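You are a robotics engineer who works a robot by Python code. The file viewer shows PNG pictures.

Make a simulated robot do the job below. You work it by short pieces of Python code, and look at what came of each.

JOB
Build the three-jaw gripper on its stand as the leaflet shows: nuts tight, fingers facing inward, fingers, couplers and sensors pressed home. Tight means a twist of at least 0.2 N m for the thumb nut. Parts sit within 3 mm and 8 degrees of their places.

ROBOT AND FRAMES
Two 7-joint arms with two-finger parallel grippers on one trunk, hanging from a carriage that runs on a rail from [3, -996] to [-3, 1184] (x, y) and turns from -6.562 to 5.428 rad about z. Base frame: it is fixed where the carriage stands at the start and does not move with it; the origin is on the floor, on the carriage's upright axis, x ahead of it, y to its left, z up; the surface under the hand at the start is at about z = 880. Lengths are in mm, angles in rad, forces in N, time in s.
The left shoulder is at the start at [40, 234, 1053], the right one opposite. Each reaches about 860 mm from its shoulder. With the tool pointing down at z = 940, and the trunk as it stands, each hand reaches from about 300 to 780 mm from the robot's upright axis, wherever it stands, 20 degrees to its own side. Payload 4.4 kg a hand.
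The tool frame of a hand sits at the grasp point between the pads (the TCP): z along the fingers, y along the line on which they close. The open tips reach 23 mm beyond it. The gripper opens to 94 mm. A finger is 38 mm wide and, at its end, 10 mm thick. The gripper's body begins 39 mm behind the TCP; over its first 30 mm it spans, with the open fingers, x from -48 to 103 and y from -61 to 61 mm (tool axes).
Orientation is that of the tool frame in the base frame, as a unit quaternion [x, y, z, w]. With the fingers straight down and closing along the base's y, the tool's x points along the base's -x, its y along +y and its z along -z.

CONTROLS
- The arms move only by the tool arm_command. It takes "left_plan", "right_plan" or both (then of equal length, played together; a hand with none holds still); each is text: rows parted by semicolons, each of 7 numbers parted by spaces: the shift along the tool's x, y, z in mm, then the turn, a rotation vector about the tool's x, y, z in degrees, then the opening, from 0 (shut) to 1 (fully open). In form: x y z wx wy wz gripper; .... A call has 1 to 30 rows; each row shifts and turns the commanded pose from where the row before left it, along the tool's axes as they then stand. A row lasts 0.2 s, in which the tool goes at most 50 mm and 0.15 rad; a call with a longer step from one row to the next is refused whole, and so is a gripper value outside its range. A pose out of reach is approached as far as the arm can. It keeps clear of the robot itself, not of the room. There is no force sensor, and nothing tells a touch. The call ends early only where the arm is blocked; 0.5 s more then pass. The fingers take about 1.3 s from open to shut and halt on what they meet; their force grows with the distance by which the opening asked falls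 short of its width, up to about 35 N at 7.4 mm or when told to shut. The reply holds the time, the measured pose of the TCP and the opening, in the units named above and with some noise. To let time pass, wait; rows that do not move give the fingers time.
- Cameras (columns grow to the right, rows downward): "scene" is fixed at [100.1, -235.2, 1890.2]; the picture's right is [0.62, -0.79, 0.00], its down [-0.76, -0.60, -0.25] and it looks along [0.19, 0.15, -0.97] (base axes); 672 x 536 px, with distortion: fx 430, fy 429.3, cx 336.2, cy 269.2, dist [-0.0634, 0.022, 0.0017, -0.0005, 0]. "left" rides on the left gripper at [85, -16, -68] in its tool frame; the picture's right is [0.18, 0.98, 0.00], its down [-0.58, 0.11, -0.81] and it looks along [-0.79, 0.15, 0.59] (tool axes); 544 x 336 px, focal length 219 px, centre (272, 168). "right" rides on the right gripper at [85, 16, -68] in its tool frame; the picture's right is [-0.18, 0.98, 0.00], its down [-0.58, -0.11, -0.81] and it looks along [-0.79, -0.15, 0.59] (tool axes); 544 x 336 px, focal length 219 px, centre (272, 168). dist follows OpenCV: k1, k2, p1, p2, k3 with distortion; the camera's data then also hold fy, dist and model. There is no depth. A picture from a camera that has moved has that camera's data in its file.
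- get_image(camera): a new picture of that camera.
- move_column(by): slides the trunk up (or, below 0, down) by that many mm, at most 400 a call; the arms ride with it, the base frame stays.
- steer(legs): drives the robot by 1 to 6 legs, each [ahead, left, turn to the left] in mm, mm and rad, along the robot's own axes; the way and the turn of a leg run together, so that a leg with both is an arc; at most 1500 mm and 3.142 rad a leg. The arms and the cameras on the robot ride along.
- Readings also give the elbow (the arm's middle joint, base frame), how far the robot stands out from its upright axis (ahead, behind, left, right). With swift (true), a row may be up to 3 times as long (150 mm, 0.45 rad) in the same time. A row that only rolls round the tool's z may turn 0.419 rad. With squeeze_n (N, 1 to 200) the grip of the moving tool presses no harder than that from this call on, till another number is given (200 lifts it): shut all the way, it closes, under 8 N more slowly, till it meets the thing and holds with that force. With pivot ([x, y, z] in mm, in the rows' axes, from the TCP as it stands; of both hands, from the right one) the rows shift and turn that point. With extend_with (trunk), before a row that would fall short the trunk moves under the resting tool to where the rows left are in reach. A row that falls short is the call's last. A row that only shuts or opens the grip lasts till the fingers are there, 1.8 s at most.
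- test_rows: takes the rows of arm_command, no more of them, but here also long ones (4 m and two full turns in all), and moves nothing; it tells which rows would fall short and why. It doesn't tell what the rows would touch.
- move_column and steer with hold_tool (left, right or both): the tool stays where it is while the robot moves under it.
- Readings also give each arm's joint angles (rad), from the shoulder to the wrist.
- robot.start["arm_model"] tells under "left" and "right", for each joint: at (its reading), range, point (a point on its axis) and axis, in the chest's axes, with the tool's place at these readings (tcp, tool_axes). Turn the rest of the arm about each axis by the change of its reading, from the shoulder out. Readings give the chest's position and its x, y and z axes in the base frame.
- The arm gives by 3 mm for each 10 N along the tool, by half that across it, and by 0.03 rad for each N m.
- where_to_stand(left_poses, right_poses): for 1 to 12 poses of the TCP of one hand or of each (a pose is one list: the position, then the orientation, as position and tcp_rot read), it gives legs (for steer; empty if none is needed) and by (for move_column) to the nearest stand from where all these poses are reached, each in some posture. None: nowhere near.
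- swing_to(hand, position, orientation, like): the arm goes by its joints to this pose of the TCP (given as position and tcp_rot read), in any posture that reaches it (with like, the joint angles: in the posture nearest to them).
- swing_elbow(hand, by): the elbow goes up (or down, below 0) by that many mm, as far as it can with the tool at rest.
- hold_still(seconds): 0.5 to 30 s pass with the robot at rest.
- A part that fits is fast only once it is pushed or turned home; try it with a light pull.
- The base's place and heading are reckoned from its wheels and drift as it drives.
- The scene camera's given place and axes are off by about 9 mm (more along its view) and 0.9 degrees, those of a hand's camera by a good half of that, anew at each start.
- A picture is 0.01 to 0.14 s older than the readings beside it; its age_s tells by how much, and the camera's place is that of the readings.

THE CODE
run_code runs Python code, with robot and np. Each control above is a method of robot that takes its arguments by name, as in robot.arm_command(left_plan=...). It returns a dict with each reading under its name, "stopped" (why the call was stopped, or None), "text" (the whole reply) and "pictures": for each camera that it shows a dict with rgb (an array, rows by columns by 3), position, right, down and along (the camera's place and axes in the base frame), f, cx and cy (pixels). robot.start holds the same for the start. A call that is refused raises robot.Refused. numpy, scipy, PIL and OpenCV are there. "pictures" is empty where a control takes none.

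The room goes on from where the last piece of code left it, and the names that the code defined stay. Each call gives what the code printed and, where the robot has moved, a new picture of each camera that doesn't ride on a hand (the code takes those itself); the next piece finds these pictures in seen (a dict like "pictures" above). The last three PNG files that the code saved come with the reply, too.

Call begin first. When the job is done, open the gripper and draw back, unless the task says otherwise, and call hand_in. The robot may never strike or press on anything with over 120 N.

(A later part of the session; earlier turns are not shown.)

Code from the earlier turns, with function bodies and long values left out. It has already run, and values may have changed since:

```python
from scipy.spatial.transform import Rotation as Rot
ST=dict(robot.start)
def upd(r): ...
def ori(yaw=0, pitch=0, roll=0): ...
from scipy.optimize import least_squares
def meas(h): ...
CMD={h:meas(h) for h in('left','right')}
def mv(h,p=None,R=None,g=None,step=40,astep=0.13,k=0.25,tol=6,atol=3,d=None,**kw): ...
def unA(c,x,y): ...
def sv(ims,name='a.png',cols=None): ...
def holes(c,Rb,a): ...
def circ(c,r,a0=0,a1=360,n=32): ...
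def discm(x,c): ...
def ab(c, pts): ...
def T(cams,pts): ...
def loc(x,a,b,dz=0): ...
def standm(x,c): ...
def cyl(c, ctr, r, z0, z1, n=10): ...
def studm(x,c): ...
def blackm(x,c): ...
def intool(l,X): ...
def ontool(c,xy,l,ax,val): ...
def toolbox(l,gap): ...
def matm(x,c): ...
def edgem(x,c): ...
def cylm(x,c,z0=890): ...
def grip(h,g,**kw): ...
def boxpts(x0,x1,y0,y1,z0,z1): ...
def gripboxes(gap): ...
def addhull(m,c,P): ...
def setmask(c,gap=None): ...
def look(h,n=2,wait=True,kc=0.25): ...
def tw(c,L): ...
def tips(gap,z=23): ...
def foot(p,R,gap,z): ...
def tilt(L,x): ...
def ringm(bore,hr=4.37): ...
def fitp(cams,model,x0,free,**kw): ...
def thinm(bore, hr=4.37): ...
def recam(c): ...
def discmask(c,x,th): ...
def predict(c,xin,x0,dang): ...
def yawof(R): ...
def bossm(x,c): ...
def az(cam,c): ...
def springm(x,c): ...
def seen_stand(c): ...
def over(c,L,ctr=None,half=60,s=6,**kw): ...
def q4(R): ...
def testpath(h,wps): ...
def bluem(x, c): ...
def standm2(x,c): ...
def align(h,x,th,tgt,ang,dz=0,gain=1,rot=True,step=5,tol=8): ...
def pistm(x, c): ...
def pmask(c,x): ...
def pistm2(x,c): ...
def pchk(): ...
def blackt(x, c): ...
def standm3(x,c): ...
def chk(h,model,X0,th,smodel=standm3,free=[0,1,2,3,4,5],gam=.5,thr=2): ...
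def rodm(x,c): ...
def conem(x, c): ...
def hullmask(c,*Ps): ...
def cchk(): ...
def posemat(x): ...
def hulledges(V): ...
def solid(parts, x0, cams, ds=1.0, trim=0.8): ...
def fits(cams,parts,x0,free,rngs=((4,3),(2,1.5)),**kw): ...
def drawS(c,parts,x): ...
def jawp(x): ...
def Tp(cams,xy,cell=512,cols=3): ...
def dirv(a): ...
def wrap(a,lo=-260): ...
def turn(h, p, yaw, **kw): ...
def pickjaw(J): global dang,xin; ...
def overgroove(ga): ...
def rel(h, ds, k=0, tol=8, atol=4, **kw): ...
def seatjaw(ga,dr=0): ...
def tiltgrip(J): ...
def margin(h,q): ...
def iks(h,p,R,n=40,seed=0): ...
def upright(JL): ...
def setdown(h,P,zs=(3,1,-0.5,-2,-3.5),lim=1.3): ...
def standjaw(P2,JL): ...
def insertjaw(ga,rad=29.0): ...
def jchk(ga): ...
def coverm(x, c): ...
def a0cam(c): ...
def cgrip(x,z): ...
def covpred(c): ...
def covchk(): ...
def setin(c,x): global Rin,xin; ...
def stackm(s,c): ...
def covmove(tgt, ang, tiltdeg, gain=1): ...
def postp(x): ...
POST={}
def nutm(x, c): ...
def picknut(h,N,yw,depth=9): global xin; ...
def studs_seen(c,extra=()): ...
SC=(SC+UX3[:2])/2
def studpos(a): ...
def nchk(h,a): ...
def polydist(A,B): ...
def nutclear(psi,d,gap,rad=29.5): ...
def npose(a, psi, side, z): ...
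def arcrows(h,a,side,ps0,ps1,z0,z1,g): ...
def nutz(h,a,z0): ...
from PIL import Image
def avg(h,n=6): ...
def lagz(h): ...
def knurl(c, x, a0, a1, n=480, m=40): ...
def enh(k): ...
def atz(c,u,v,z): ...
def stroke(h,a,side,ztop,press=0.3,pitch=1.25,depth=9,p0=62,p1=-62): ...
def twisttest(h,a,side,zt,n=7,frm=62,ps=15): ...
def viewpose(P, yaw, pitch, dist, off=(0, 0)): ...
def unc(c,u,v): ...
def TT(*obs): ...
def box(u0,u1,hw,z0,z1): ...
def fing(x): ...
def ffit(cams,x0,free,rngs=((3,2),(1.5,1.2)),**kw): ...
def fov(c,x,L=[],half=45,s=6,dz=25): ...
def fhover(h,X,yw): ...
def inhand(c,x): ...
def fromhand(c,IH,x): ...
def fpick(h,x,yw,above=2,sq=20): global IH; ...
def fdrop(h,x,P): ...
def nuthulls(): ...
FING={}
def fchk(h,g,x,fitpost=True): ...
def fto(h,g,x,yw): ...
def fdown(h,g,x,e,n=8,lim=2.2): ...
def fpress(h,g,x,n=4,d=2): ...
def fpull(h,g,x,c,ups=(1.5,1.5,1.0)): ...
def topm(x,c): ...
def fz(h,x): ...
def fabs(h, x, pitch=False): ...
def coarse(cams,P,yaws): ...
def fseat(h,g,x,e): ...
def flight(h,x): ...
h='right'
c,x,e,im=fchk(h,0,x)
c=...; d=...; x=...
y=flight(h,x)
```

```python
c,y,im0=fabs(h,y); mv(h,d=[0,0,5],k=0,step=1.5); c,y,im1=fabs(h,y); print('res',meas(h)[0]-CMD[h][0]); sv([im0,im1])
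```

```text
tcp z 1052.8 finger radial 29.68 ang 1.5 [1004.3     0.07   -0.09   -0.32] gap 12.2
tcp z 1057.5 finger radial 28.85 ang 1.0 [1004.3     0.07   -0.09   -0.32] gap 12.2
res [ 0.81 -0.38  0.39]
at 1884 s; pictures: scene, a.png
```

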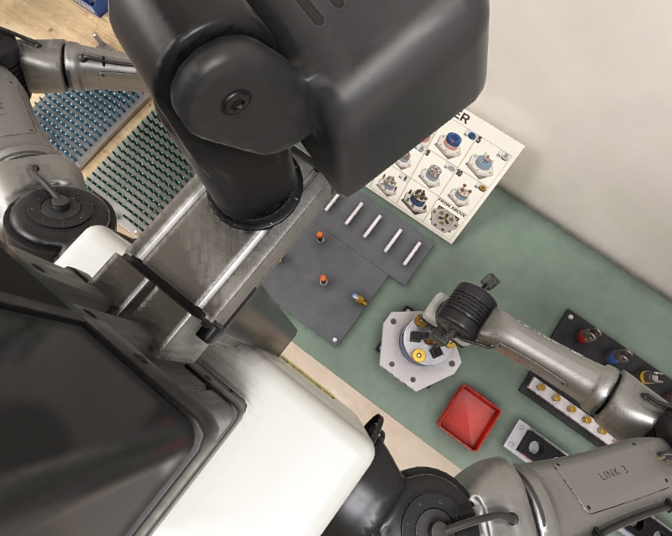

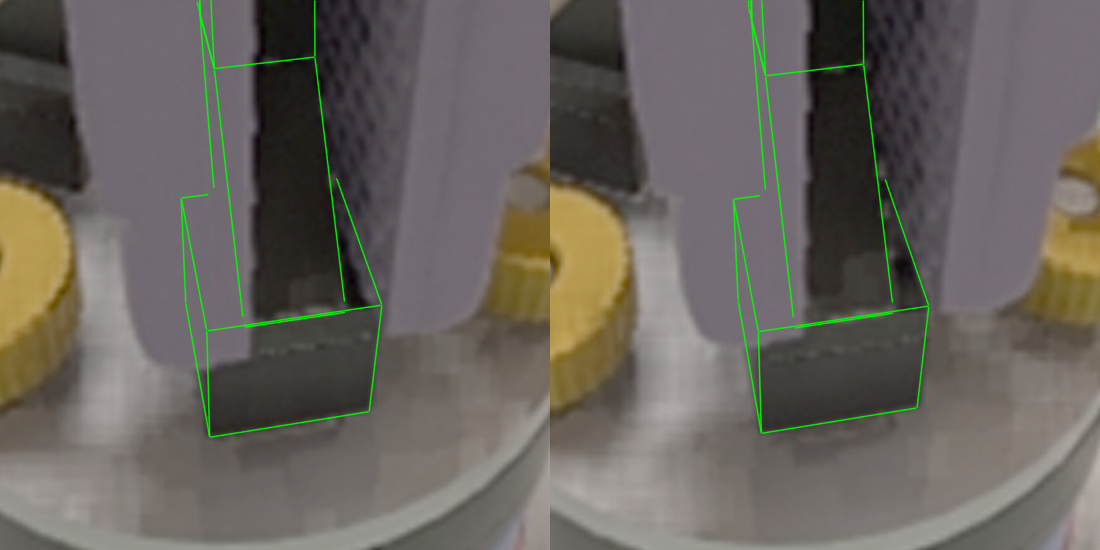

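```python
grip(h,0.24,squeeze_n=200); mv(h,d=[0,0,18],k=0.3,step=6); c,y,im0=fabs(h,y); mv(h,d=[0,0,35],k=0.3,step=10); c,y,im1=fabs(h,y); FING[0]=y.copy()
mv(h,d=[0,0,10],g=0.8); SV=[]
for yw in (-180,-90,0):
    p=np.r_[SC+5*dirv(yw+180)[:2],1110]
    turn(h,p,yw); SV.append(look(h,3))
def allhull(): return [v@posemat(y).T+y[:3] for y in FING.values() for v in fing(np.r_[y[:6],y[6:8]+1,y[8:]])]
ds=[fitp([hullmask(c_,*allhull())],topm,[0,0,0],[0,1,2],rng=(3,2,1.5),verbose=False) for c_ in SV]; print(ds)
SV2=[dict(c_,position=c_['position']-d_,tcp=c_['tcp']-d_) for c_,d_ in zip(SV,ds)]
for g in FING:
    oth=[v@posemat(y).T+y[:3] for k,y in FING.items() if k!=g for v in fing(y)]
    y=ffit(SV2,FING[g],[0,1,2,3,4,5],rngs=((2,1.5),(1.5,1.2))); r=y[:2]-SC; print(g,y[:6],'radial %.1f tang %.1f'%(r@dirv(g+.25)[:2],r@dirv(g+90.25)[:2])); FING[g]=y
sv([over(c,sum([drawS(c,fing,FING[g]) for g in FING],[]),ctr=np.r_[SC,1020],half=(95,85),s=4) for c in SV2],cols=2)
Image.fromarray(SV[2]['rgb']).resize((1088,672),Image.LANCZOS).save('b.png')
```

```text
tcp z 1074.8 finger radial 29.03 ang 0.7 [1004.3     0.07   -0.09   -0.32] gap 23.2
tcp z 1109.5 finger radial 29.26 ang 1.0 [1004.3     0.07   -0.09   -0.32] gap 23.2
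[array([-0.02, -0.19, -0.46]), array([ 0.27, -0.  , -0.46]), array([ 0.19, -0.14, -0.83])]
240 [ 272.18 -359.81 1004.62 -120.37   -0.1     0.36] radial 28.4 tang -0.4
120 [ 272.16 -309.12 1004.72  119.18    0.15    0.09] radial 29.9 tang -0.7
0 [ 315.78 -334.82 1004.8     0.24    0.36    0.41] radial 29.2 tang 0.4
at 1897 s; pictures: scene, a.png, b.png
```

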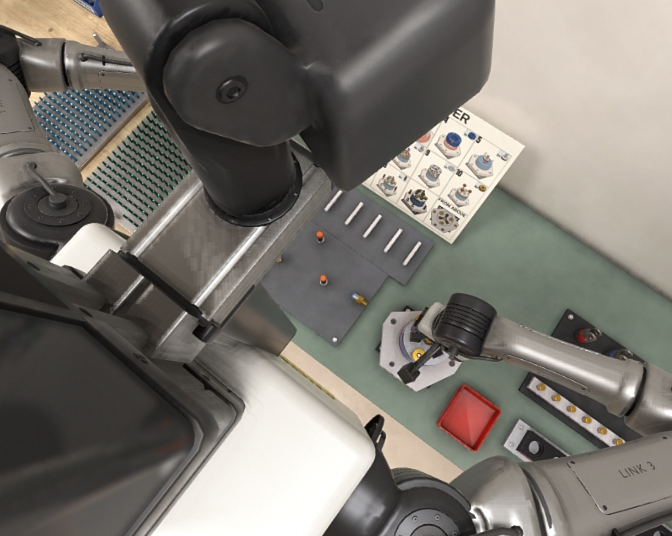

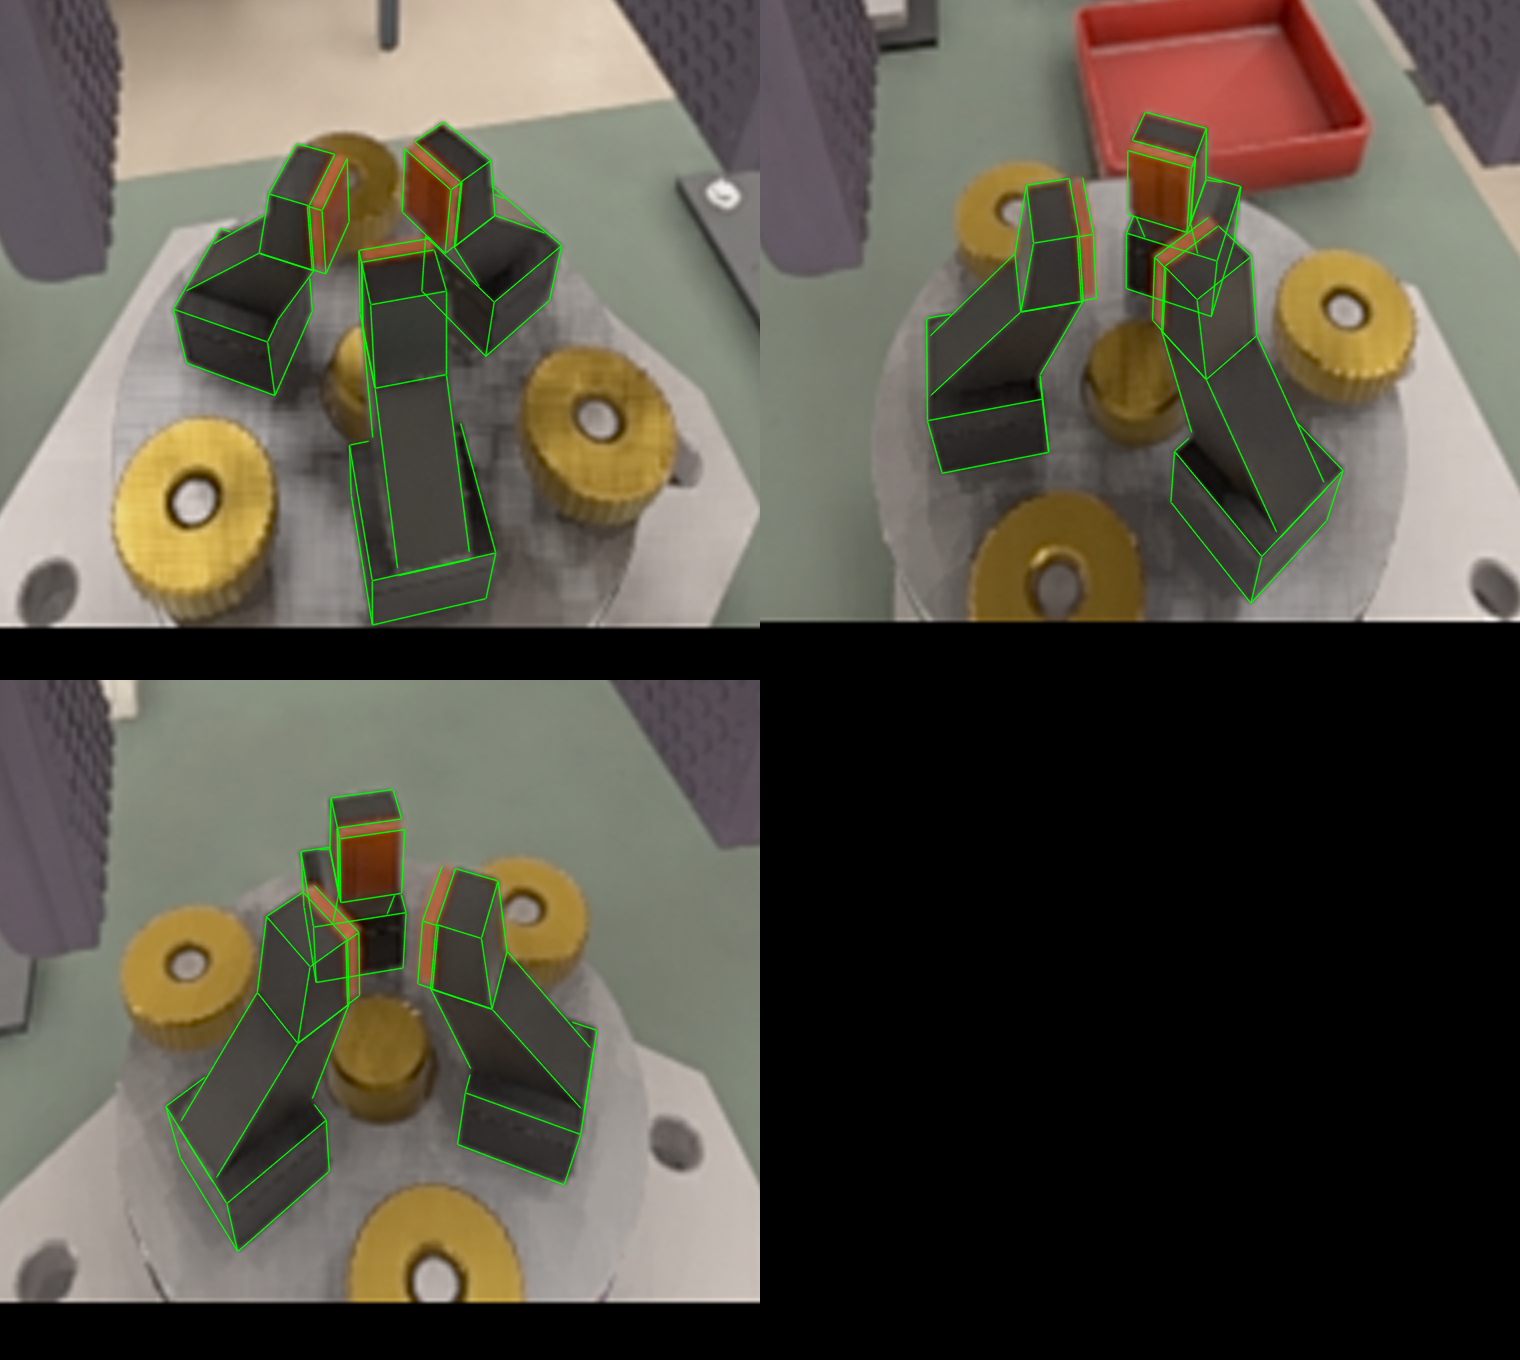

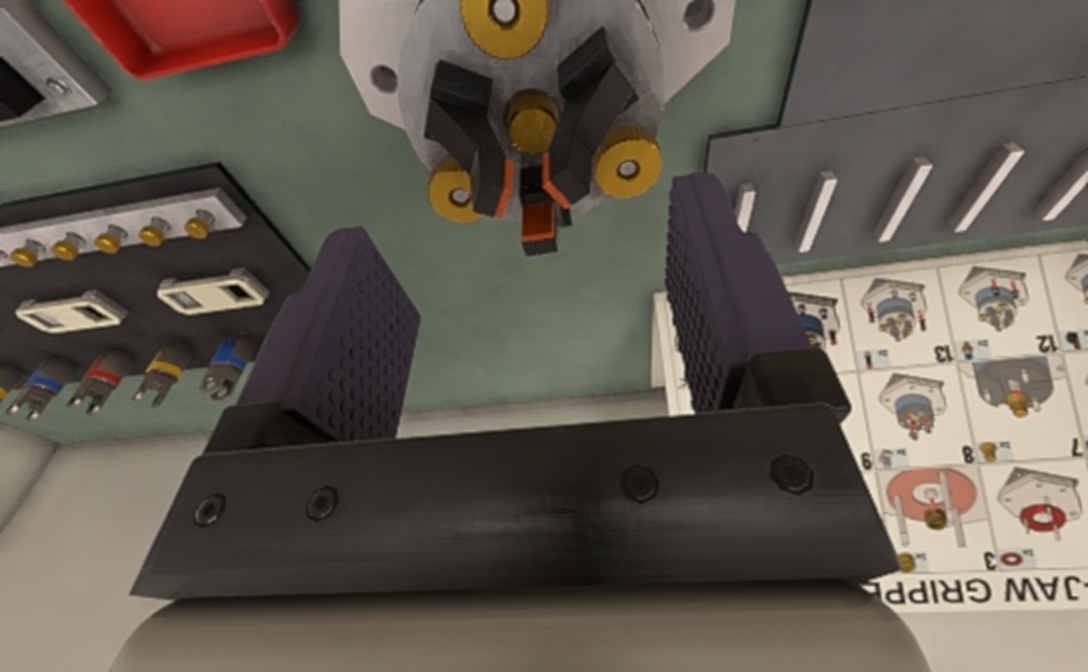

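```python
mv(h,[300,-170,1110],g=0.6); CP=np.array([287.8,-164,897.]); CVW=[]
for yw in (0,-90,-170):
    p,R=viewpose(CP,yw,0,140); p=p-12*R[:,0]; print(p)
    turn(h,[p[0],p[1],max(CMD[h][0][2]-60,990)],yw); mv(h,p,step=20); CVW.append(look(h,4)); print(ST['right_elbow']); mv(h,d=[0,0,25])
sv([over(c,[],ctr=CP,half=45,s=7,gam=0.7) for c in CVW],cols=2)
```

```text
[ 325.79 -168.76  955.46]
[368.8, -448.3, 1282.3]
[ 283.04 -201.99  955.46]
[288.3, -517.2, 1213.6]
[ 249.56 -165.91  955.46]
[207.6, -489.7, 1138.0]
at 1912 s; pictures: scene, a.png
```

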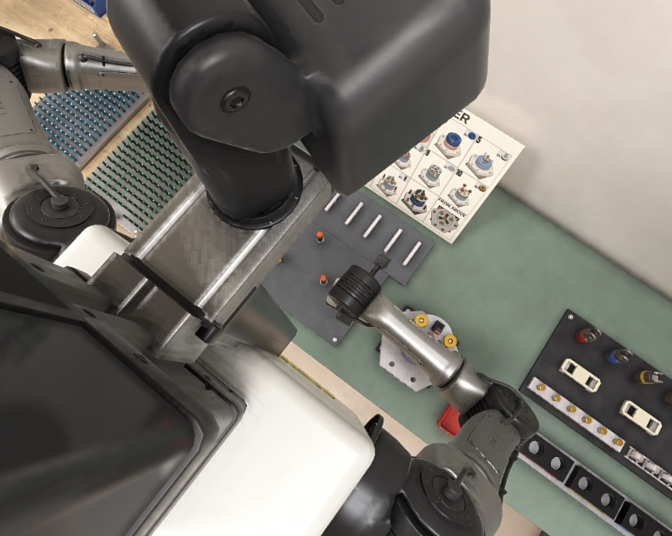

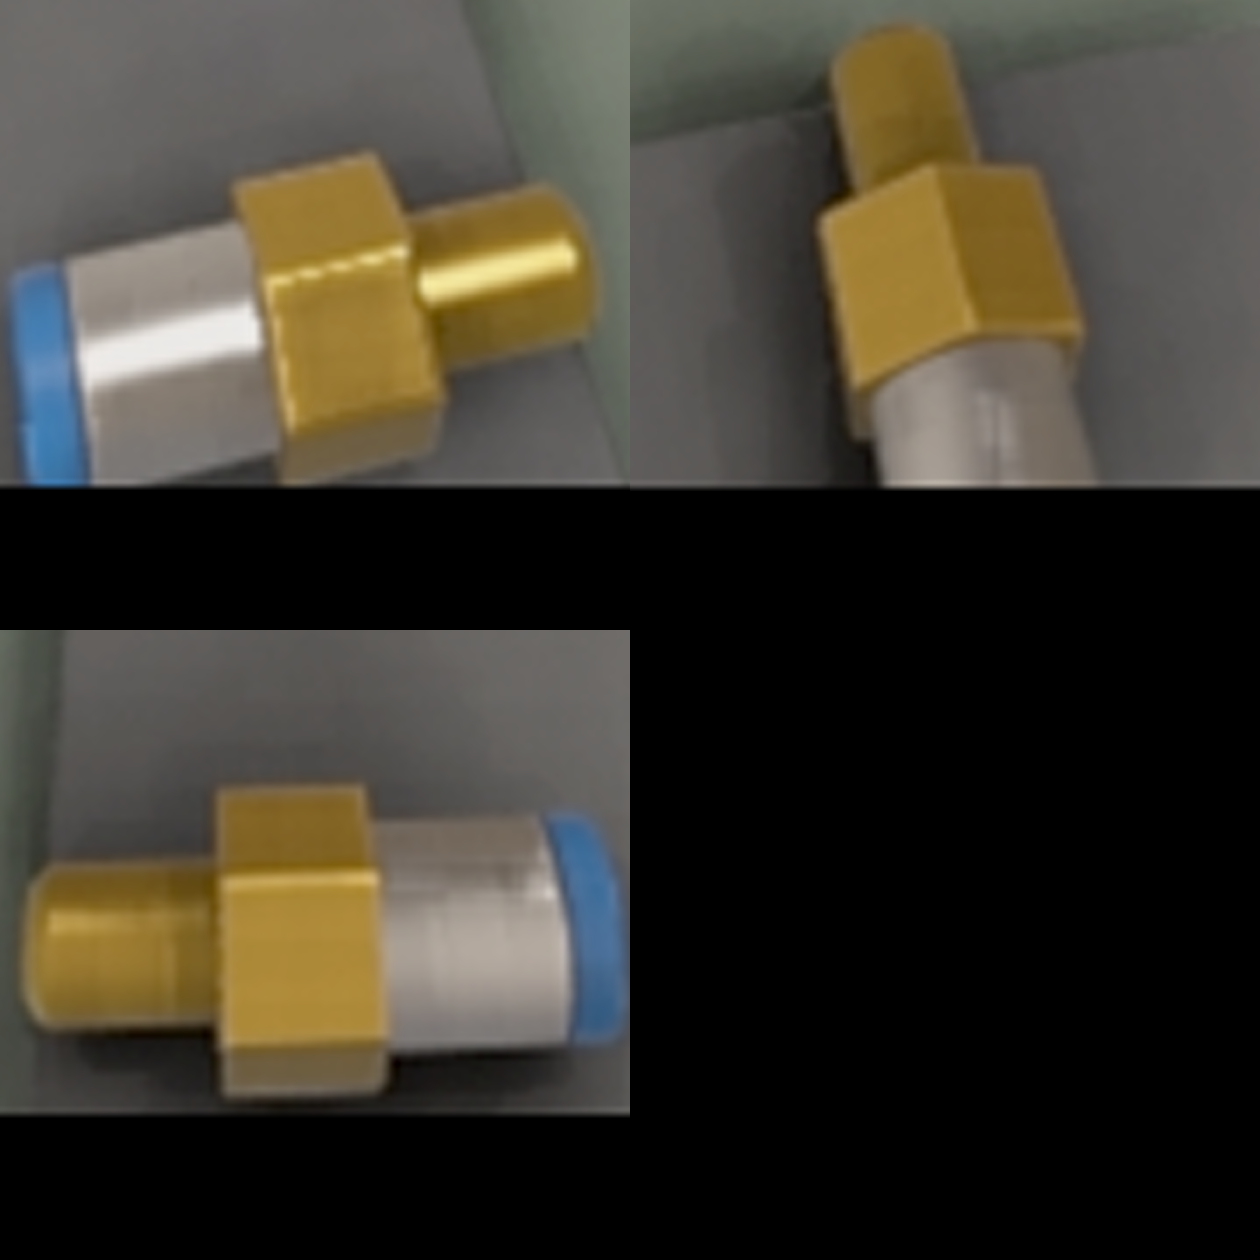

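```python
mv(h,[300,-170,1100]); turn(h,[400,-250,1130],-90); print(ST['right_elbow'])
def ring(r,z,n=24,a0=0): 
    A=np.radians(a0+np.arange(n)*360/n); return np.c_[r*np.cos(A),r*np.sin(A),np.full(n,float(z))]
def revlines(x,c,spec,o):
    # spec(x): list of ('c',r,z0,z1,rim0,rim1) | ('h',R,z0,z1,phase) | ('r',r,z); o = camera in the body frame
    a=np.arctan2(o[1],o[0]); D=np.hypot(o[0],o[1]); L=[]
    for s in spec:
        if s[0]=='c':
            _,r,z0,z1,k0,k1=s; b=np.arccos(min(r/D,.999))
            for sg in(1,-1): L.append(np.c_[np.full(12,r*np.cos(a+sg*b)),np.full(12,r*np.sin(a+sg*b)),np.linspace(z0+.6,z1-.6,12)])
            for k,z in((k0,z0),(k1,z1)):
                if k: L.append(ring(r,z,48,np.degrees(a)))
        elif s[0]=='r': L.append(ring(s[1],s[2],48,np.degrees(a)))
        else:
            _,r,z0,z1,ph=s; V0,V1=ring(r,z0,6,ph),ring(r,z1,6,ph); t=np.linspace(.1,.9,9)[:,None]
            for i in range(6): L+=[V0[i]+t*(V1[i]-V0[i]),V0[i]+t*(V0[i-1]-V0[i]),V1[i]+t*(V1[i-1]-V1[i])]
    return L
def rev(spec,x0,cams,zmin=None):
    x0=np.array(x0,float); R0=posemat(x0); S=spec(x0); EQ=[]
    for s in S:
        if s[0]=='c': EQ.append(hulledges(np.vstack([ring(s[1]-.08,s[2]+.03,36),ring(s[1]-.08,s[3]-.03,36)]))[1])
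        if s[0]=='h': EQ.append(hulledges(np.vstack([ring(s[1]-.05,s[2]+.03,6,s[4]),ring(s[1]-.05,s[3]-.03,6,s[4])]))[1])
    vis={}
    for c in cams:
        o=R0.T@(c['position']-x0[:3]); out=[]
        for li,P in enumerate(revlines(x0,c,S,o)):
            ok=np.ones(len(P),bool)
            for eq in EQ:
                D=o-P; den=D@eq[:,:3].T; num=-(P@eq[:,:3].T+eq[:,3])
                with np.errstate(divide='ignore',invalid='ignore'): tt=num/den
                lo=np.maximum(np.where(den<0,tt,-9).max(1),0); hi=np.minimum(np.where(den>0,tt,9).min(1),1); ok&=~(hi>lo)
            if zmin is not None: ok&=(P@R0.T+x0[:3])[:,2]>zmin
            idx=np.where(ok)[0]
            for run in np.split(idx,np.where(np.diff(idx)>1)[0]+1):
                if len(run)>=3: out.append((li,run))
        vis[id(c['rgb'])]=out
    def m(x,c):
        R=posemat(x); o=R.T@(c['position']-np.array(x[:3])); L=revlines(x,c,spec(x),o)
        return [L[li][run]@R.T+np.array(x[:3]) for li,run in vis[id(c['rgb'])]]
    return m
def rfit(cams,spec,x0,free,rngs=((4,3),(2,1.5),(1.5,1.2)),zmin=None,**kw):
    x=np.array(x0,float)
    for rg in rngs: x=fitp(cams,rev(spec,x,cams,zmin),x,free,rng=rg,verbose=False,**kw)
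    return x
def rdraw(c,spec,x,zmin=None): return rev(spec,x,[c],zmin)(x,c)
def coup(x):
    # origin: under side of the hexagon
    ph,rs,ls,Rh,hh,rb,zb,rc,zc=x[6:15]
    return [('c',rs,-ls+1.2,0,0,0),('r',rs-1.0,-ls),('c',rs-1.0,-ls,-ls+1.3,0,0),('h',Rh,0,hh,ph),('c',rb,hh,zb,0,1),('c',rc,zb,zc,0,1)]
def anglesfor(R): return least_squares(lambda a:(posemat(np.r_[0,0,0,a])-R).ravel(),[np.degrees(np.arctan2(R[1,0],R[0,0])),0,0]).x
for t in ([0,-90,0],[90,0,90]): print(posemat(np.r_[0,0,0,t]).round(2))
```

```text
[332.1, -571.6, 1322.8]
[[ 1.  0.  0.]
 [ 0.  0.  1.]
 [ 0. -1.  0.]]
[[ 0. -1.  0.]
 [ 0.  0.  1.]
 [-1.  0.  0.]]
at 1916 s; pictures: scene
```

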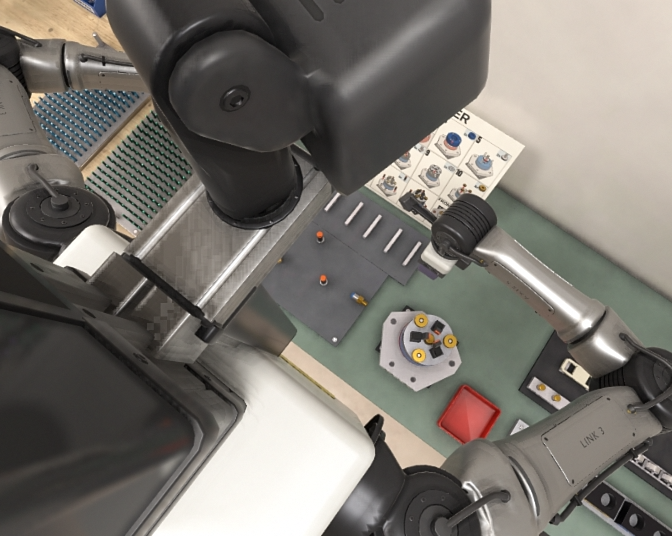

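```python
x0=np.r_[287.8,-170,898.5,0,-90,0,30,5,14,9.8,10.3,7,22.5,7,26]
x=rfit(CVW,coup,x0,[0,1,2,3,4],rngs=((7,5),(4,3),(2,1.5)))
x=rfit(CVW,coup,x,[0,1,2,3,4]+list(range(6,15)),rngs=((3,2),(2,1.5),(1.5,1.2))); print(x)
C2=x.copy(); CD=x[6:].copy()
sv([over(c,rdraw(c,coup,x),ctr=CP,half=48,s=7,gam=0.7) for c in CVW],cols=2)
```

```text
[ 287.58 -170.61  897.63    1.32  -90.71    0.     29.32    5.13   12.9     9.58   10.96    7.03   23.79    6.94   27.77]
at 1916 s; pictures: a.png
```

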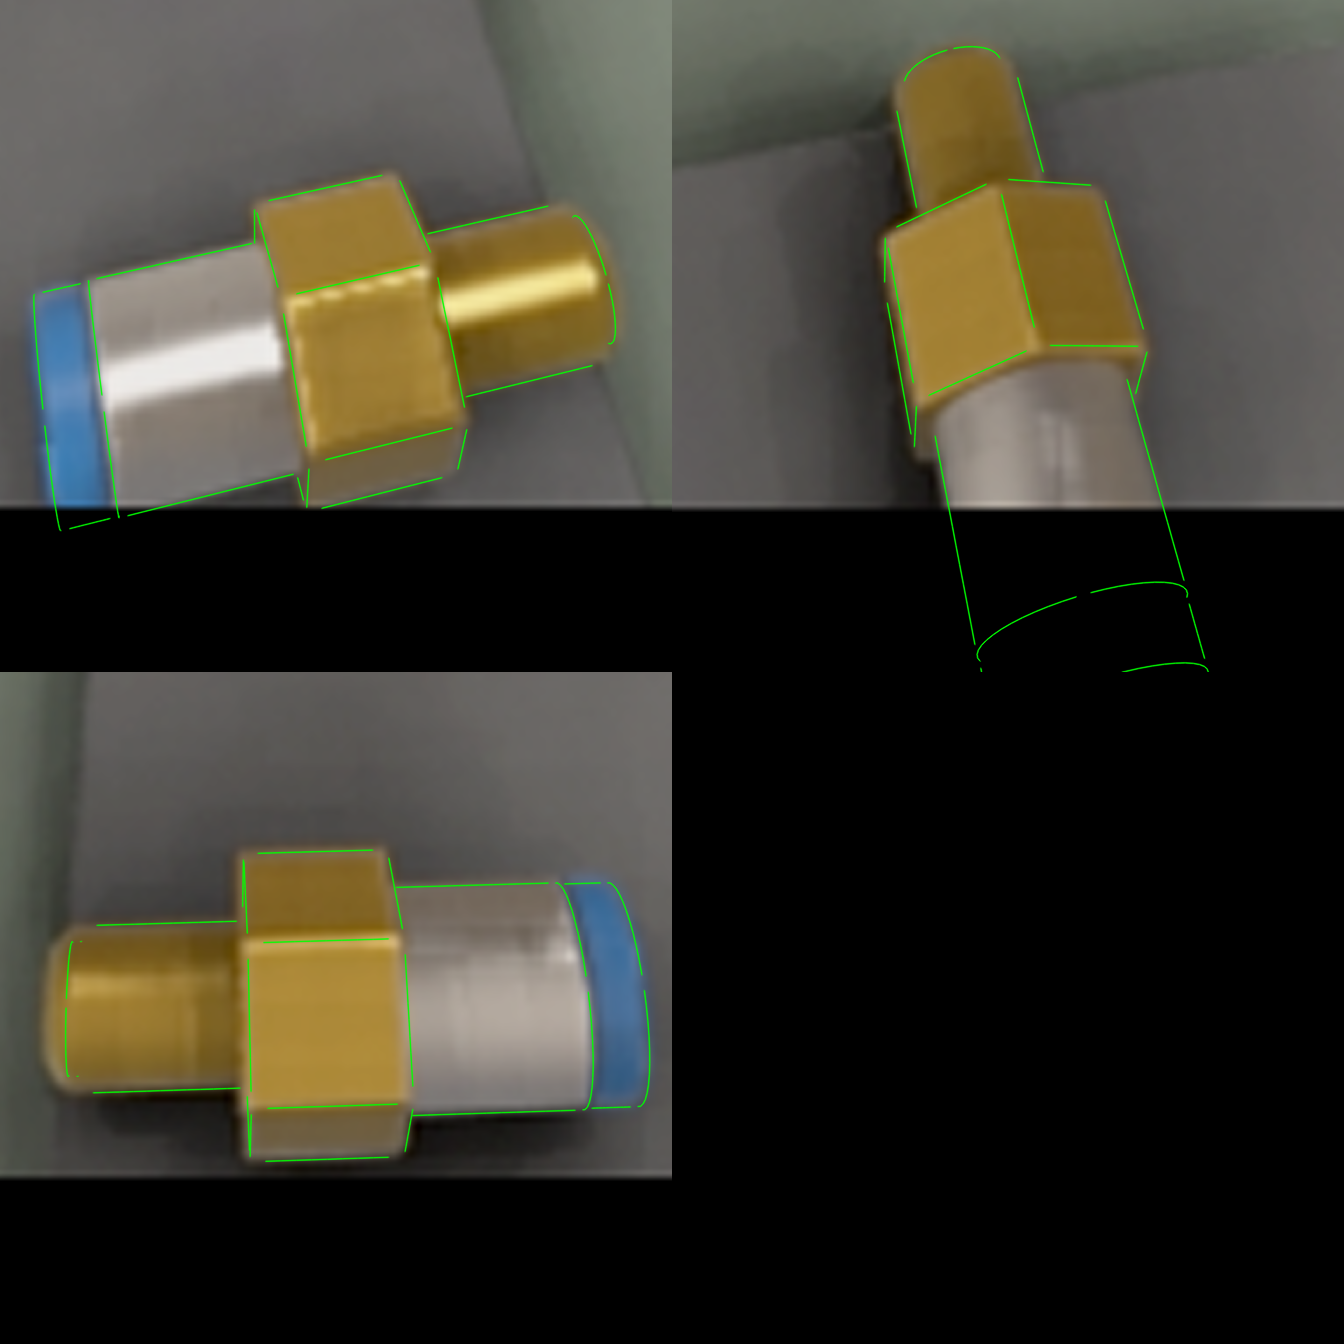

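```python
def coup(x):
    ph,rs,ls,Rh,hh,rb,zb,rc,zc=x[6:15]
    return [('c',rs,-ls+1.7,0,0,0),('c',rs-1.6,-ls,-ls+1.8,1,0),('h',Rh,0,hh,ph),('c',rb,hh,zb,0,1),('c',rc,zb,zc,0,1)]
C2[8]=14.2; CD=C2[6:].copy()
HA=np.r_[loc(np.r_[SC,0,0.25],-78.3,28.1)[:2],937]; HB=np.r_[loc(np.r_[SC,0,0.25],-78.3,-28.1)[:2],937]; print(HA,HB)
def tiltpick(O,psi,pit=-60,s=20.7,hgt=9.1):
    R=ori(psi,pit); return np.array(O)+dirv(psi)*s+[0,0,1.3-hgt]-R@np.array([-19,0,23.]),R
O=np.array([470,-355,889.6])
for psi in (-120,-90):
    p,R=tiltpick(O,psi); rel_o=R.T@(O-p); print('in tool',rel_o,R.T@dirv(psi))
    base=[([430,-340,1060],ori(psi)),(p-60*R[:,2]+[0,0,30],R),(p,R),(p+[0,0,100],R),([430,-380,1130],ori(psi,0))]
    print(psi,testpath(h,base))
for H in (HA,HB):
  for yw in (-40,-20,0,20,45,60):
    R=ori(yw,30); p=H-R@rel_o
    print(H[:2].round(),yw,p.round(),testpath(h,[([350,-420,1150],ori(yw/2,10)),(p+[-20,0,110],R),(p+[0,0,30],R),(p,R)]))
```

```text
[ 208.17 -307.57  937.  ] [ 208.42 -363.77  937.  ]
in tool [-1.9   0.   37.03] [-0.5  -0.   -0.87]
-120 every row is in reach
in tool [-1.9   0.   37.03] [-0.5  -0.   -0.87]
-90 every row is in reach
[ 208. -308.] -40 [ 193. -295.  968.] right hand would fall short: row 4, 5, 6 (row 4: joint 4 at its end (1 is at the shoulder); short by 54.0 mm and 0.122 rad; another posture of the arm reaches the last pose; with extend_with the robot looks for a place from which the rows are in reach)
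[ 208. -308.] -20 [ 189. -301.  968.] right hand would fall short: row 4, 5, 6, 7 (row 4: joint 4 at its end (1 is at the shoulder); short by 61.0 mm and 0.105 rad; another posture of the arm reaches the last pose; with extend_with the robot looks for a place from which the rows are in reach)
[ 208. -308.] 0 [ 188. -308.  968.] right hand would fall short: row 5, 6, 7, 8 (row 5: joint 4 at its end (1 is at the shoulder); short by 60.0 mm and 0.087 rad; another posture of the arm reaches the last pose; with extend_with the robot looks for a place from which the rows are in reach)
[ 208. -308.] 20 [ 189. -314.  968.] right hand would fall short: row 5, 6, 7, 8 (row 5: joint 4 at its end (1 is at the shoulder); short by 57.0 mm and 0.105 rad; another posture of the arm reaches the last pose; with extend_with the robot looks for a place from which the rows are in reach)
[ 208. -308.] 45 [ 194. -322.  968.] right hand would fall short: row 5, 6, 7, 8 (row 5: joint 4 at its end (1 is at the shoulder); short by 46.0 mm and 0.105 rad; another posture of the arm reaches the last pose; with extend_with the robot looks for a place from which the rows are in reach)
[ 208. -308.] 60 [ 198. -325.  968.] right hand would fall short: row 6, 7, 8 (row 6: joint 4 at its end (1 is at the shoulder); short by 34.0 mm and 0.105 rad; another posture of the arm reaches the last pose; with extend_with the robot looks for a place from which the rows are in reach)
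[ 208. -364.] -40 [ 193. -351.  968.] right hand would fall short: row 4, 5, 6 (row 4: joint 4 at its end (1 is at the shoulder); short by 46.0 mm and 0.122 rad; another posture of the arm reaches the last pose; with extend_with the robot looks for a place from which the rows are in reach)
[ 208. -364.] -20 [ 189. -357.  968.] right hand would fall short: row 4, 5, 6, 7 (row 4: joint 4 at its end (1 is at the shoulder); short by 53.0 mm and 0.105 rad; another posture of the arm reaches the last pose; with extend_with the robot looks for a place from which the rows are in reach)
[ 208. -364.] 0 [ 188. -364.  968.] right hand would fall short: row 5, 6, 7, 8 (row 5: joint 4 at its end (1 is at the shoulder); short by 53.0 mm and 0.087 rad; another posture of the arm reaches the last pose; with extend_with the robot looks for a place from which the rows are in reach)
[ 208. -364.] 20 [ 189. -371.  968.] right hand would fall short: row 5, 6, 7, 8 (row 5: joint 4 at its end (1 is at the shoulder); short by 48.0 mm and 0.105 rad; another posture of the arm reaches the last pose; with extend_with the robot looks for a place from which the rows are in reach)
[ 208. -364.] 45 [ 194. -378.  968.] right hand would fall short: row 5, 6, 7 (row 5: joint 4 at its end (1 is at the shoulder); short by 37.0 mm and 0.105 rad; another posture of the arm reaches the last pose; with extend_with the robot looks for a place from which the rows are in reach)
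[ 208. -364.] 60 [ 198. -381.  968.] right hand would fall short: row 6, 7 (row 6: joint 4 at its end (1 is at the shoulder); short by 22.0 mm and 0.07 rad; another posture of the arm reaches the last pose; with extend_with the robot looks for a place from which the rows are in reach)
at 1916 s; pictures: scene
```

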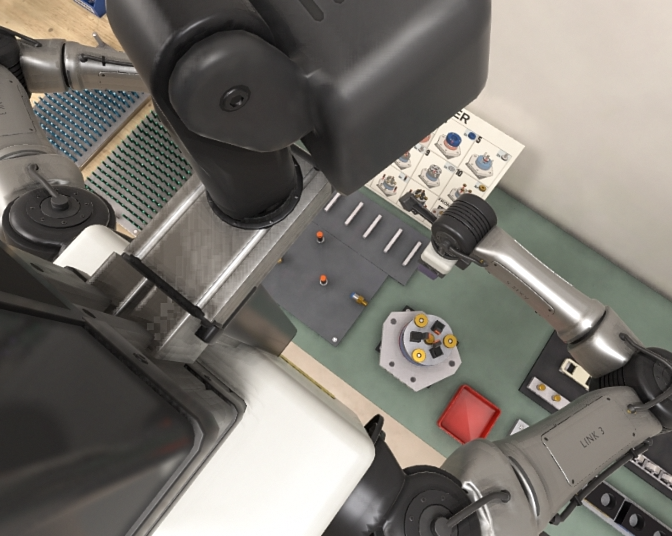

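```python
for H in (HB,HA):
  for yw in (20,40,55):
    for up in (25,45,65):
        R=ori(yw,30); p=H-R@rel_o
        t=testpath(h,[([400,-480,1120],ori(yw/2,10)),([300,-520,1030],R),([180,-480,p[2]+up],R),(p+[-15,0,up],R),(p+[0,0,up],R),(p+[0,0,-5],R)])
        print(H[:2].round(),yw,up,t[:130])
```

```text
[ 208. -364.] 20 25 right hand would fall short: row 7, 8, 9 (row 7: joint 5, 7 at its end (1 is at the shoulder); short by 61.0 mm and 0.0 rad; anoth
[ 208. -364.] 20 45 right hand would fall short: row 7, 8, 9 (row 7: joint 5, 7 at its end (1 is at the shoulder); short by 55.0 mm and 0.0 rad; anoth
[ 208. -364.] 20 65 right hand would fall short: row 7, 8, 9 (row 7: joint 4, 5, 7 at its end (1 is at the shoulder); short by 49.0 mm and 0.0 rad; an
[ 208. -364.] 40 25 right hand would fall short: row 7, 9 (row 7: joint 5, 7 at its end (1 is at the shoulder); short by 12.0 mm and 0.0 rad; another 
[ 208. -364.] 40 45 right hand would fall short: row 9 (row 9: joint 5, 7 at its end (1 is at the shoulder); short by 14.0 mm and 0.017 rad; another p
[ 208. -364.] 40 65 right hand would fall short: row 9 (row 9: joint 5, 7 at its end (1 is at the shoulder); short by 12.0 mm and 0.017 rad; another p
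[ 208. -364.] 55 25 right hand would fall short: row 7 (row 7: joint 3, 7 at its end (1 is at the shoulder); short by 18.0 mm and 0.07 rad; another po
[ 208. -364.] 55 45 right hand would fall short: row 7, 8 (row 7: joint 3, 7 at its end (1 is at the shoulder); short by 18.0 mm and 0.07 rad; another
[ 208. -364.] 55 65 right hand would fall short: row 7, 8 (row 7: joint 3, 7 at its end (1 is at the shoulder); short by 18.0 mm and 0.07 rad; another
[ 208. -308.] 20 25 right hand would fall short: row 7, 8, 9, 10 (row 7: joint 5, 7 at its end (1 is at the shoulder); short by 33.0 mm and 0.017 rad;
[ 208. -308.] 20 45 right hand would fall short: row 7, 8, 9, 10 (row 7: joint 5, 7 at its end (1 is at the shoulder); short by 29.0 mm and 0.0 rad; a
[ 208. -308.] 20 65 right hand would fall short: row 7, 8, 9, 10 (row 7: joint 4, 5, 7 at its end (1 is at the shoulder); short by 22.0 mm and 0.0 rad
[ 208. -308.] 40 25 right hand would fall short: row 8, 9, 10 (row 8: joint 5, 7 at its end (1 is at the shoulder); short by 69.0 mm and 0.0 rad; anot
[ 208. -308.] 40 45 right hand would fall short: row 8, 9, 10 (row 8: joint 5, 7 at its end (1 is at the shoulder); short by 60.0 mm and 0.0 rad; anot
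[ 208. -308.] 40 65 right hand would fall short: row 8, 9, 10 (row 8: joint 4, 5, 7 at its end (1 is at the shoulder); short by 51.0 mm and 0.0 rad; a
[ 208. -308.] 55 25 right hand would fall short: row 7, 10, 12 (row 7: joint 3, 7 at its end (1 is at the shoulder); short by 18.0 mm and 0.07 rad; an
[ 208. -308.] 55 45 right hand would fall short: row 7, 8, 10, 12 (row 7: joint 3, 7 at its end (1 is at the shoulder); short by 18.0 mm and 0.07 rad;
[ 208. -308.] 55 65 right hand would fall short: row 7, 8, 12 (row 7: joint 3, 7 at its end (1 is at the shoulder); short by 18.0 mm and 0.07 rad; ano
at 1916 s; pictures: scene
```

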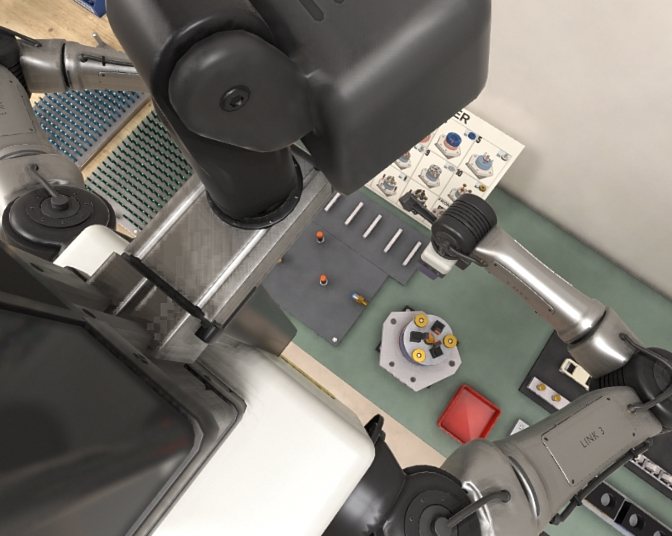

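```python
O=np.array([455,-360,889.6])
for psi,pl in ((-120,60),(-110,70),(-70,-250),(-60,-240)):
    p,R=tiltpick(O,psi); R2=ori(psi,30); p2=np.r_[O[:2],880.5+14.2]-R2@rel_o
    mid=-90+(pl+90)/2
    print(psi,'lay',testpath(h,[([440,-340,1060],ori(mid)),([455,-360,1000],ori(pl,-12)),([455,-360,910],ori(pl,-12))])[:150])
    print(psi,'tilt',testpath(h,[([430,-340,1060],ori(psi)),(p-60*R[:,2]+[0,0,30],R),(p,R),(p+[0,0,80],R),(p2+[0,0,70],ori(psi,-15)),(p2+[0,0,50],R2),(p2,R2),(p2-50*R2[:,2],R2)])[:150])
for H in (HA,HB):
    for yw in (-20,0,20):
        R=ori(yw); p=H+10*R[:,0]+[0,0,11+23]
        print(H[:2].round(),yw,testpath(h,[([330,-330,1140],ori(yw/2)),(np.r_[p[:2],1120],R),(p,R),(p-[0,0,12],R)])[:150])
```

```text
-120 lay every row is in reach
-120 tilt every row is in reach
-110 lay right hand would fall short: row 6, 7 (row 6: joint 3, 7 at its end (1 is at the shoulder); short by 3.0 mm and 0.052 rad; another posture of the arm 
-110 tilt every row is in reach
-70 lay every row is in reach
-70 tilt every row is in reach
-60 lay every row is in reach
-60 tilt every row is in reach
[ 208. -308.] -20 right hand would fall short: row 4, 5 (row 4: joint 4 at its end (1 is at the shoulder); short by 66.0 mm and 0.087 rad; another posture of the arm re
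[ 208. -308.] 0 right hand would fall short: row 5, 6 (row 5: joint 4 at its end (1 is at the shoulder); short by 67.0 mm and 0.0 rad; another posture of the arm reac
[ 208. -308.] 20 right hand would fall short: row 5, 6 (row 5: joint 4 at its end (1 is at the shoulder); short by 66.0 mm and 0.087 rad; another posture of the arm re
[ 208. -364.] -20 right hand would fall short: row 4, 5 (row 4: joint 4 at its end (1 is at the shoulder); short by 72.0 mm and 0.087 rad; another posture of the arm re
[ 208. -364.] 0 right hand would fall short: row 5, 6 (row 5: joint 4 at its end (1 is at the shoulder); short by 73.0 mm and 0.0 rad; another posture of the arm reac
[ 208. -364.] 20 right hand would fall short: row 5, 6 (row 5: joint 4 at its end (1 is at the shoulder); short by 73.0 mm and 0.087 rad; another posture of the arm re
at 1916 s; pictures: scene
```

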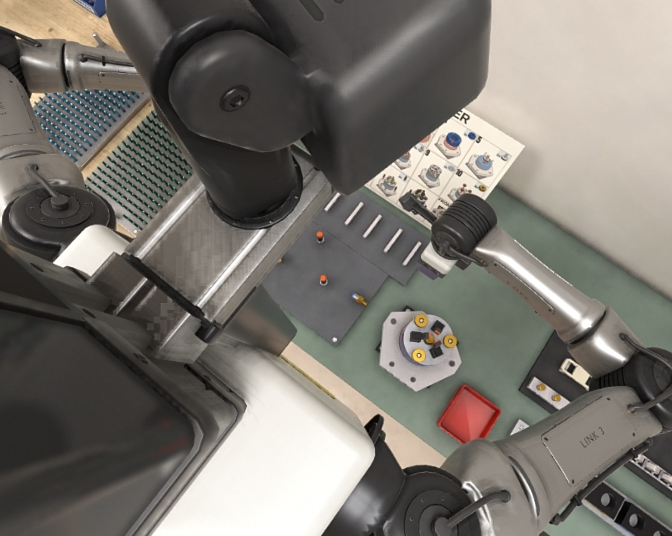

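```python
for H in (HA,HB):
    for yw in (-20,0,20):
        R=ori(yw); p=H+10*R[:,0]+[0,0,11+23]
        for zz in (1010,1040):
            print(H[:2].round(),yw,zz,'R-y',testpath(h,[([380,-480,1100],ori(yw/2)),([230,-490,1030],R),([180,-450,zz],R),(np.r_[p[:2],zz],R),(p,R),(p-[0,0,12],R)])[:110])
        print('   left',testpath('left',[([260,0,1060],ori(yw/2)),([180,-200,1020],R),(np.r_[p[:2],1020],R),(p,R),(p-[0,0,12],R)])[:110])
print(robot.start['arm_model']['right'])
```

```text
[ 208. -308.] -20 1010 R-y every row is in reach
[ 208. -308.] -20 1040 R-y every row is in reach
   left every row is in reach
[ 208. -308.] 0 1010 R-y every row is in reach
[ 208. -308.] 0 1040 R-y every row is in reach
   left every row is in reach
[ 208. -308.] 20 1010 R-y every row is in reach
[ 208. -308.] 20 1040 R-y every row is in reach
   left every row is in reach
[ 208. -364.] -20 1010 R-y every row is in reach
[ 208. -364.] -20 1040 R-y every row is in reach
   left every row is in reach
[ 208. -364.] 0 1010 R-y every row is in reach
[ 208. -364.] 0 1040 R-y every row is in reach
   left every row is in reach
[ 208. -364.] 20 1010 R-y every row is in reach
[ 208. -364.] 20 1040 R-y every row is in reach
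   left every row is in reach
{'at': [2.58047, 0.93148, -1.9984, 1.51495, -1.00897, 2.00992, -2.55987], 'range': [[-1.15192, 2.96706], [-0.40143, 2.56563], [-2.56563, 2.56563], [0.03491, 2.51327], [-2.86234, 2.86234], [-2.00713, 2.00713], [-3.00197, 3.00197]], 'point': [[40.0, -161.4, 0.0], [40.0, -234.3, 0.0], [75.7, -324.5, 56.8], [182.0, -517.9, 201.6], [269.4, -492.1, 261.0], [436.8, -382.0, 355.1], [436.8, -382.0, 300.1]], 'axis': [[0.0, -1.0, 0.0], [0.8467, 0.0, -0.5321], [0.3175, -0.8025, 0.5052], [-0.5934, 0.2474, 0.7659], [0.7562, 0.4973, 0.4252], [-0.5495, 0.8355, -0.0001], [0.0001, -0.0001, -1.0]], 'slides': [False, False, False, False, False, False, False], 'tcp': [436.8, -382.0, 193.1], 'tool_axes': [[-1.0, 0.0, -0.0001], [0.0, 1.0, -0.0001], [0.0001, -0.0001, -1.0]]}
at 1916 s; pictures: scene
```

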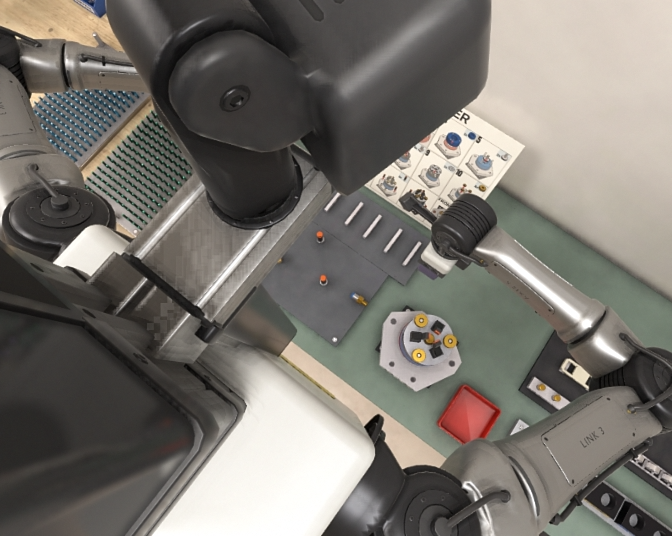

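```python
def axis(x): return posemat(x)[:,2]
def rov(c,spec,x,L=[],half=50,s=6,zmin=None,dz=6): return over(c,rdraw(c,spec,x,zmin)+L,ctr=x[:3]+dz*axis(x),half=half,s=s,gam=0.7)
h='right'; x=C2.copy(); a_=axis(x); R=ori(-90+x[3],-12); tip=x[:3]+5.5*a_; tip[2]=894.8; p=tip-23*R[:,2]
mv(h,[300,-170,1100],R,g=0.33); mv(h,p+[0,0,70],R); mv(h,p+[0,0,28],step=15); c=look(h,3); print(ST['right_elbow'])
x=rfit([c],coup,x,[0,1,3],rngs=((3,2),(1.5,1.2))); print(x[:6],c['tcp']-CMD[h][0]); sv([rov(c,coup,x)]); Image.fromarray(c['rgb']).resize((1088,672),Image.LANCZOS).save('b.png')
```

```text
[278.1, -517.1, 1197.8]
[ 287.82 -170.79  897.63    1.43  -90.71    0.  ] [0.26 1.06 1.21]
at 1920 s; pictures: scene, a.png, b.png
```

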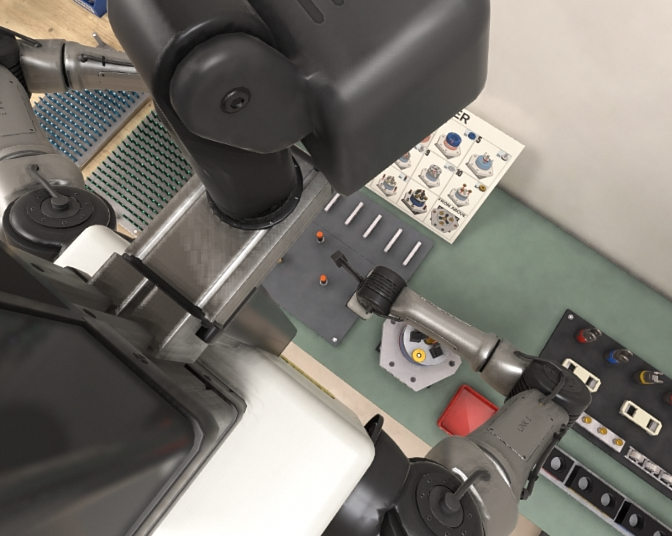

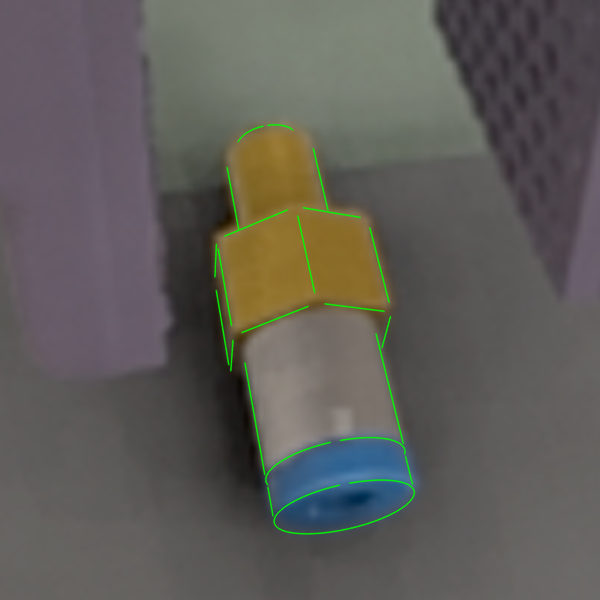

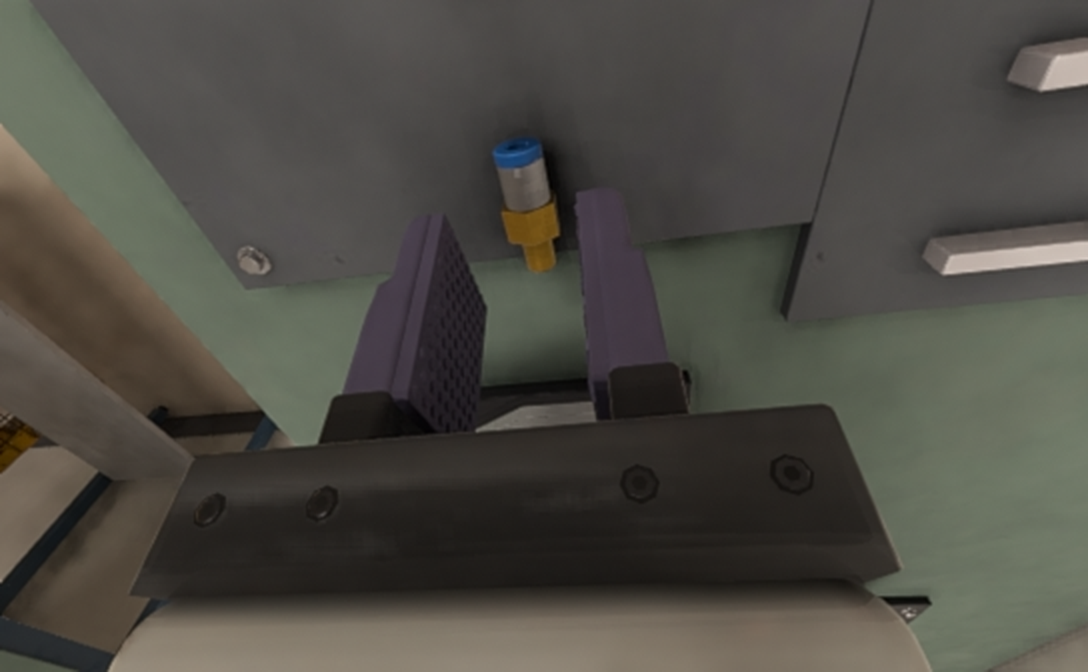

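```python
def chain(h):
    m=robot.start['arm_model'][h]; q=np.array(ST[h+'_joint angles'])-np.array(m['at']); P=[np.array(p,float) for p in m['point']]+[np.array(m['tcp'],float)]; A=[np.array(a,float) for a in m['axis']]
    for i in range(7):
        Rr=Rot.from_rotvec(A[i]/np.linalg.norm(A[i])*q[i])
        for j in range(i+1,8): P[j]=P[i]+Rr.apply(P[j]-P[i])
        for j in range(i+1,7): A[j]=Rr.apply(A[j])
    M=np.array(ST['chest axes']).T; return np.array(P)@M.T+ST['chest position']
def armclear(h):
    P=chain(h); T_=np.vstack([ring(20,1063,12),ring(55,1020,12)])+np.r_[SC,0]; out=[]
    for a,b in ((2,3),(3,4),(4,5)):
        S=P[a]+np.linspace(0,1,40)[:,None]*(P[b]-P[a]); out.append(round(np.linalg.norm(S[:,None]-T_[None],axis=2).min()))
    return out
print(chain(h).round(0),armclear(h))
r=upd(robot.swing_elbow(hand=h,by=70)); print(ST['right_elbow'],armclear(h),meas(h)[0]-CMD[h][0],ST['right_joint angles'])
```

```text
[[  39. -299. 1449.]
 [  39. -371. 1449.]
 [ 109. -423. 1378.]
 [ 278. -515. 1198.]
 [ 296. -418. 1152.]
 [ 289. -202. 1104.]
 [ 288. -191. 1050.]
 [ 288. -169.  946.]] [209, 109, 65]
[351.2, -478.6, 1267.2] [246, 153, 91] [-0.47  0.24  0.88] [1.089, 0.353, -2.15, 1.906, -2.395, 0.913, 0.312]
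at 1921 s; pictures: scene
```

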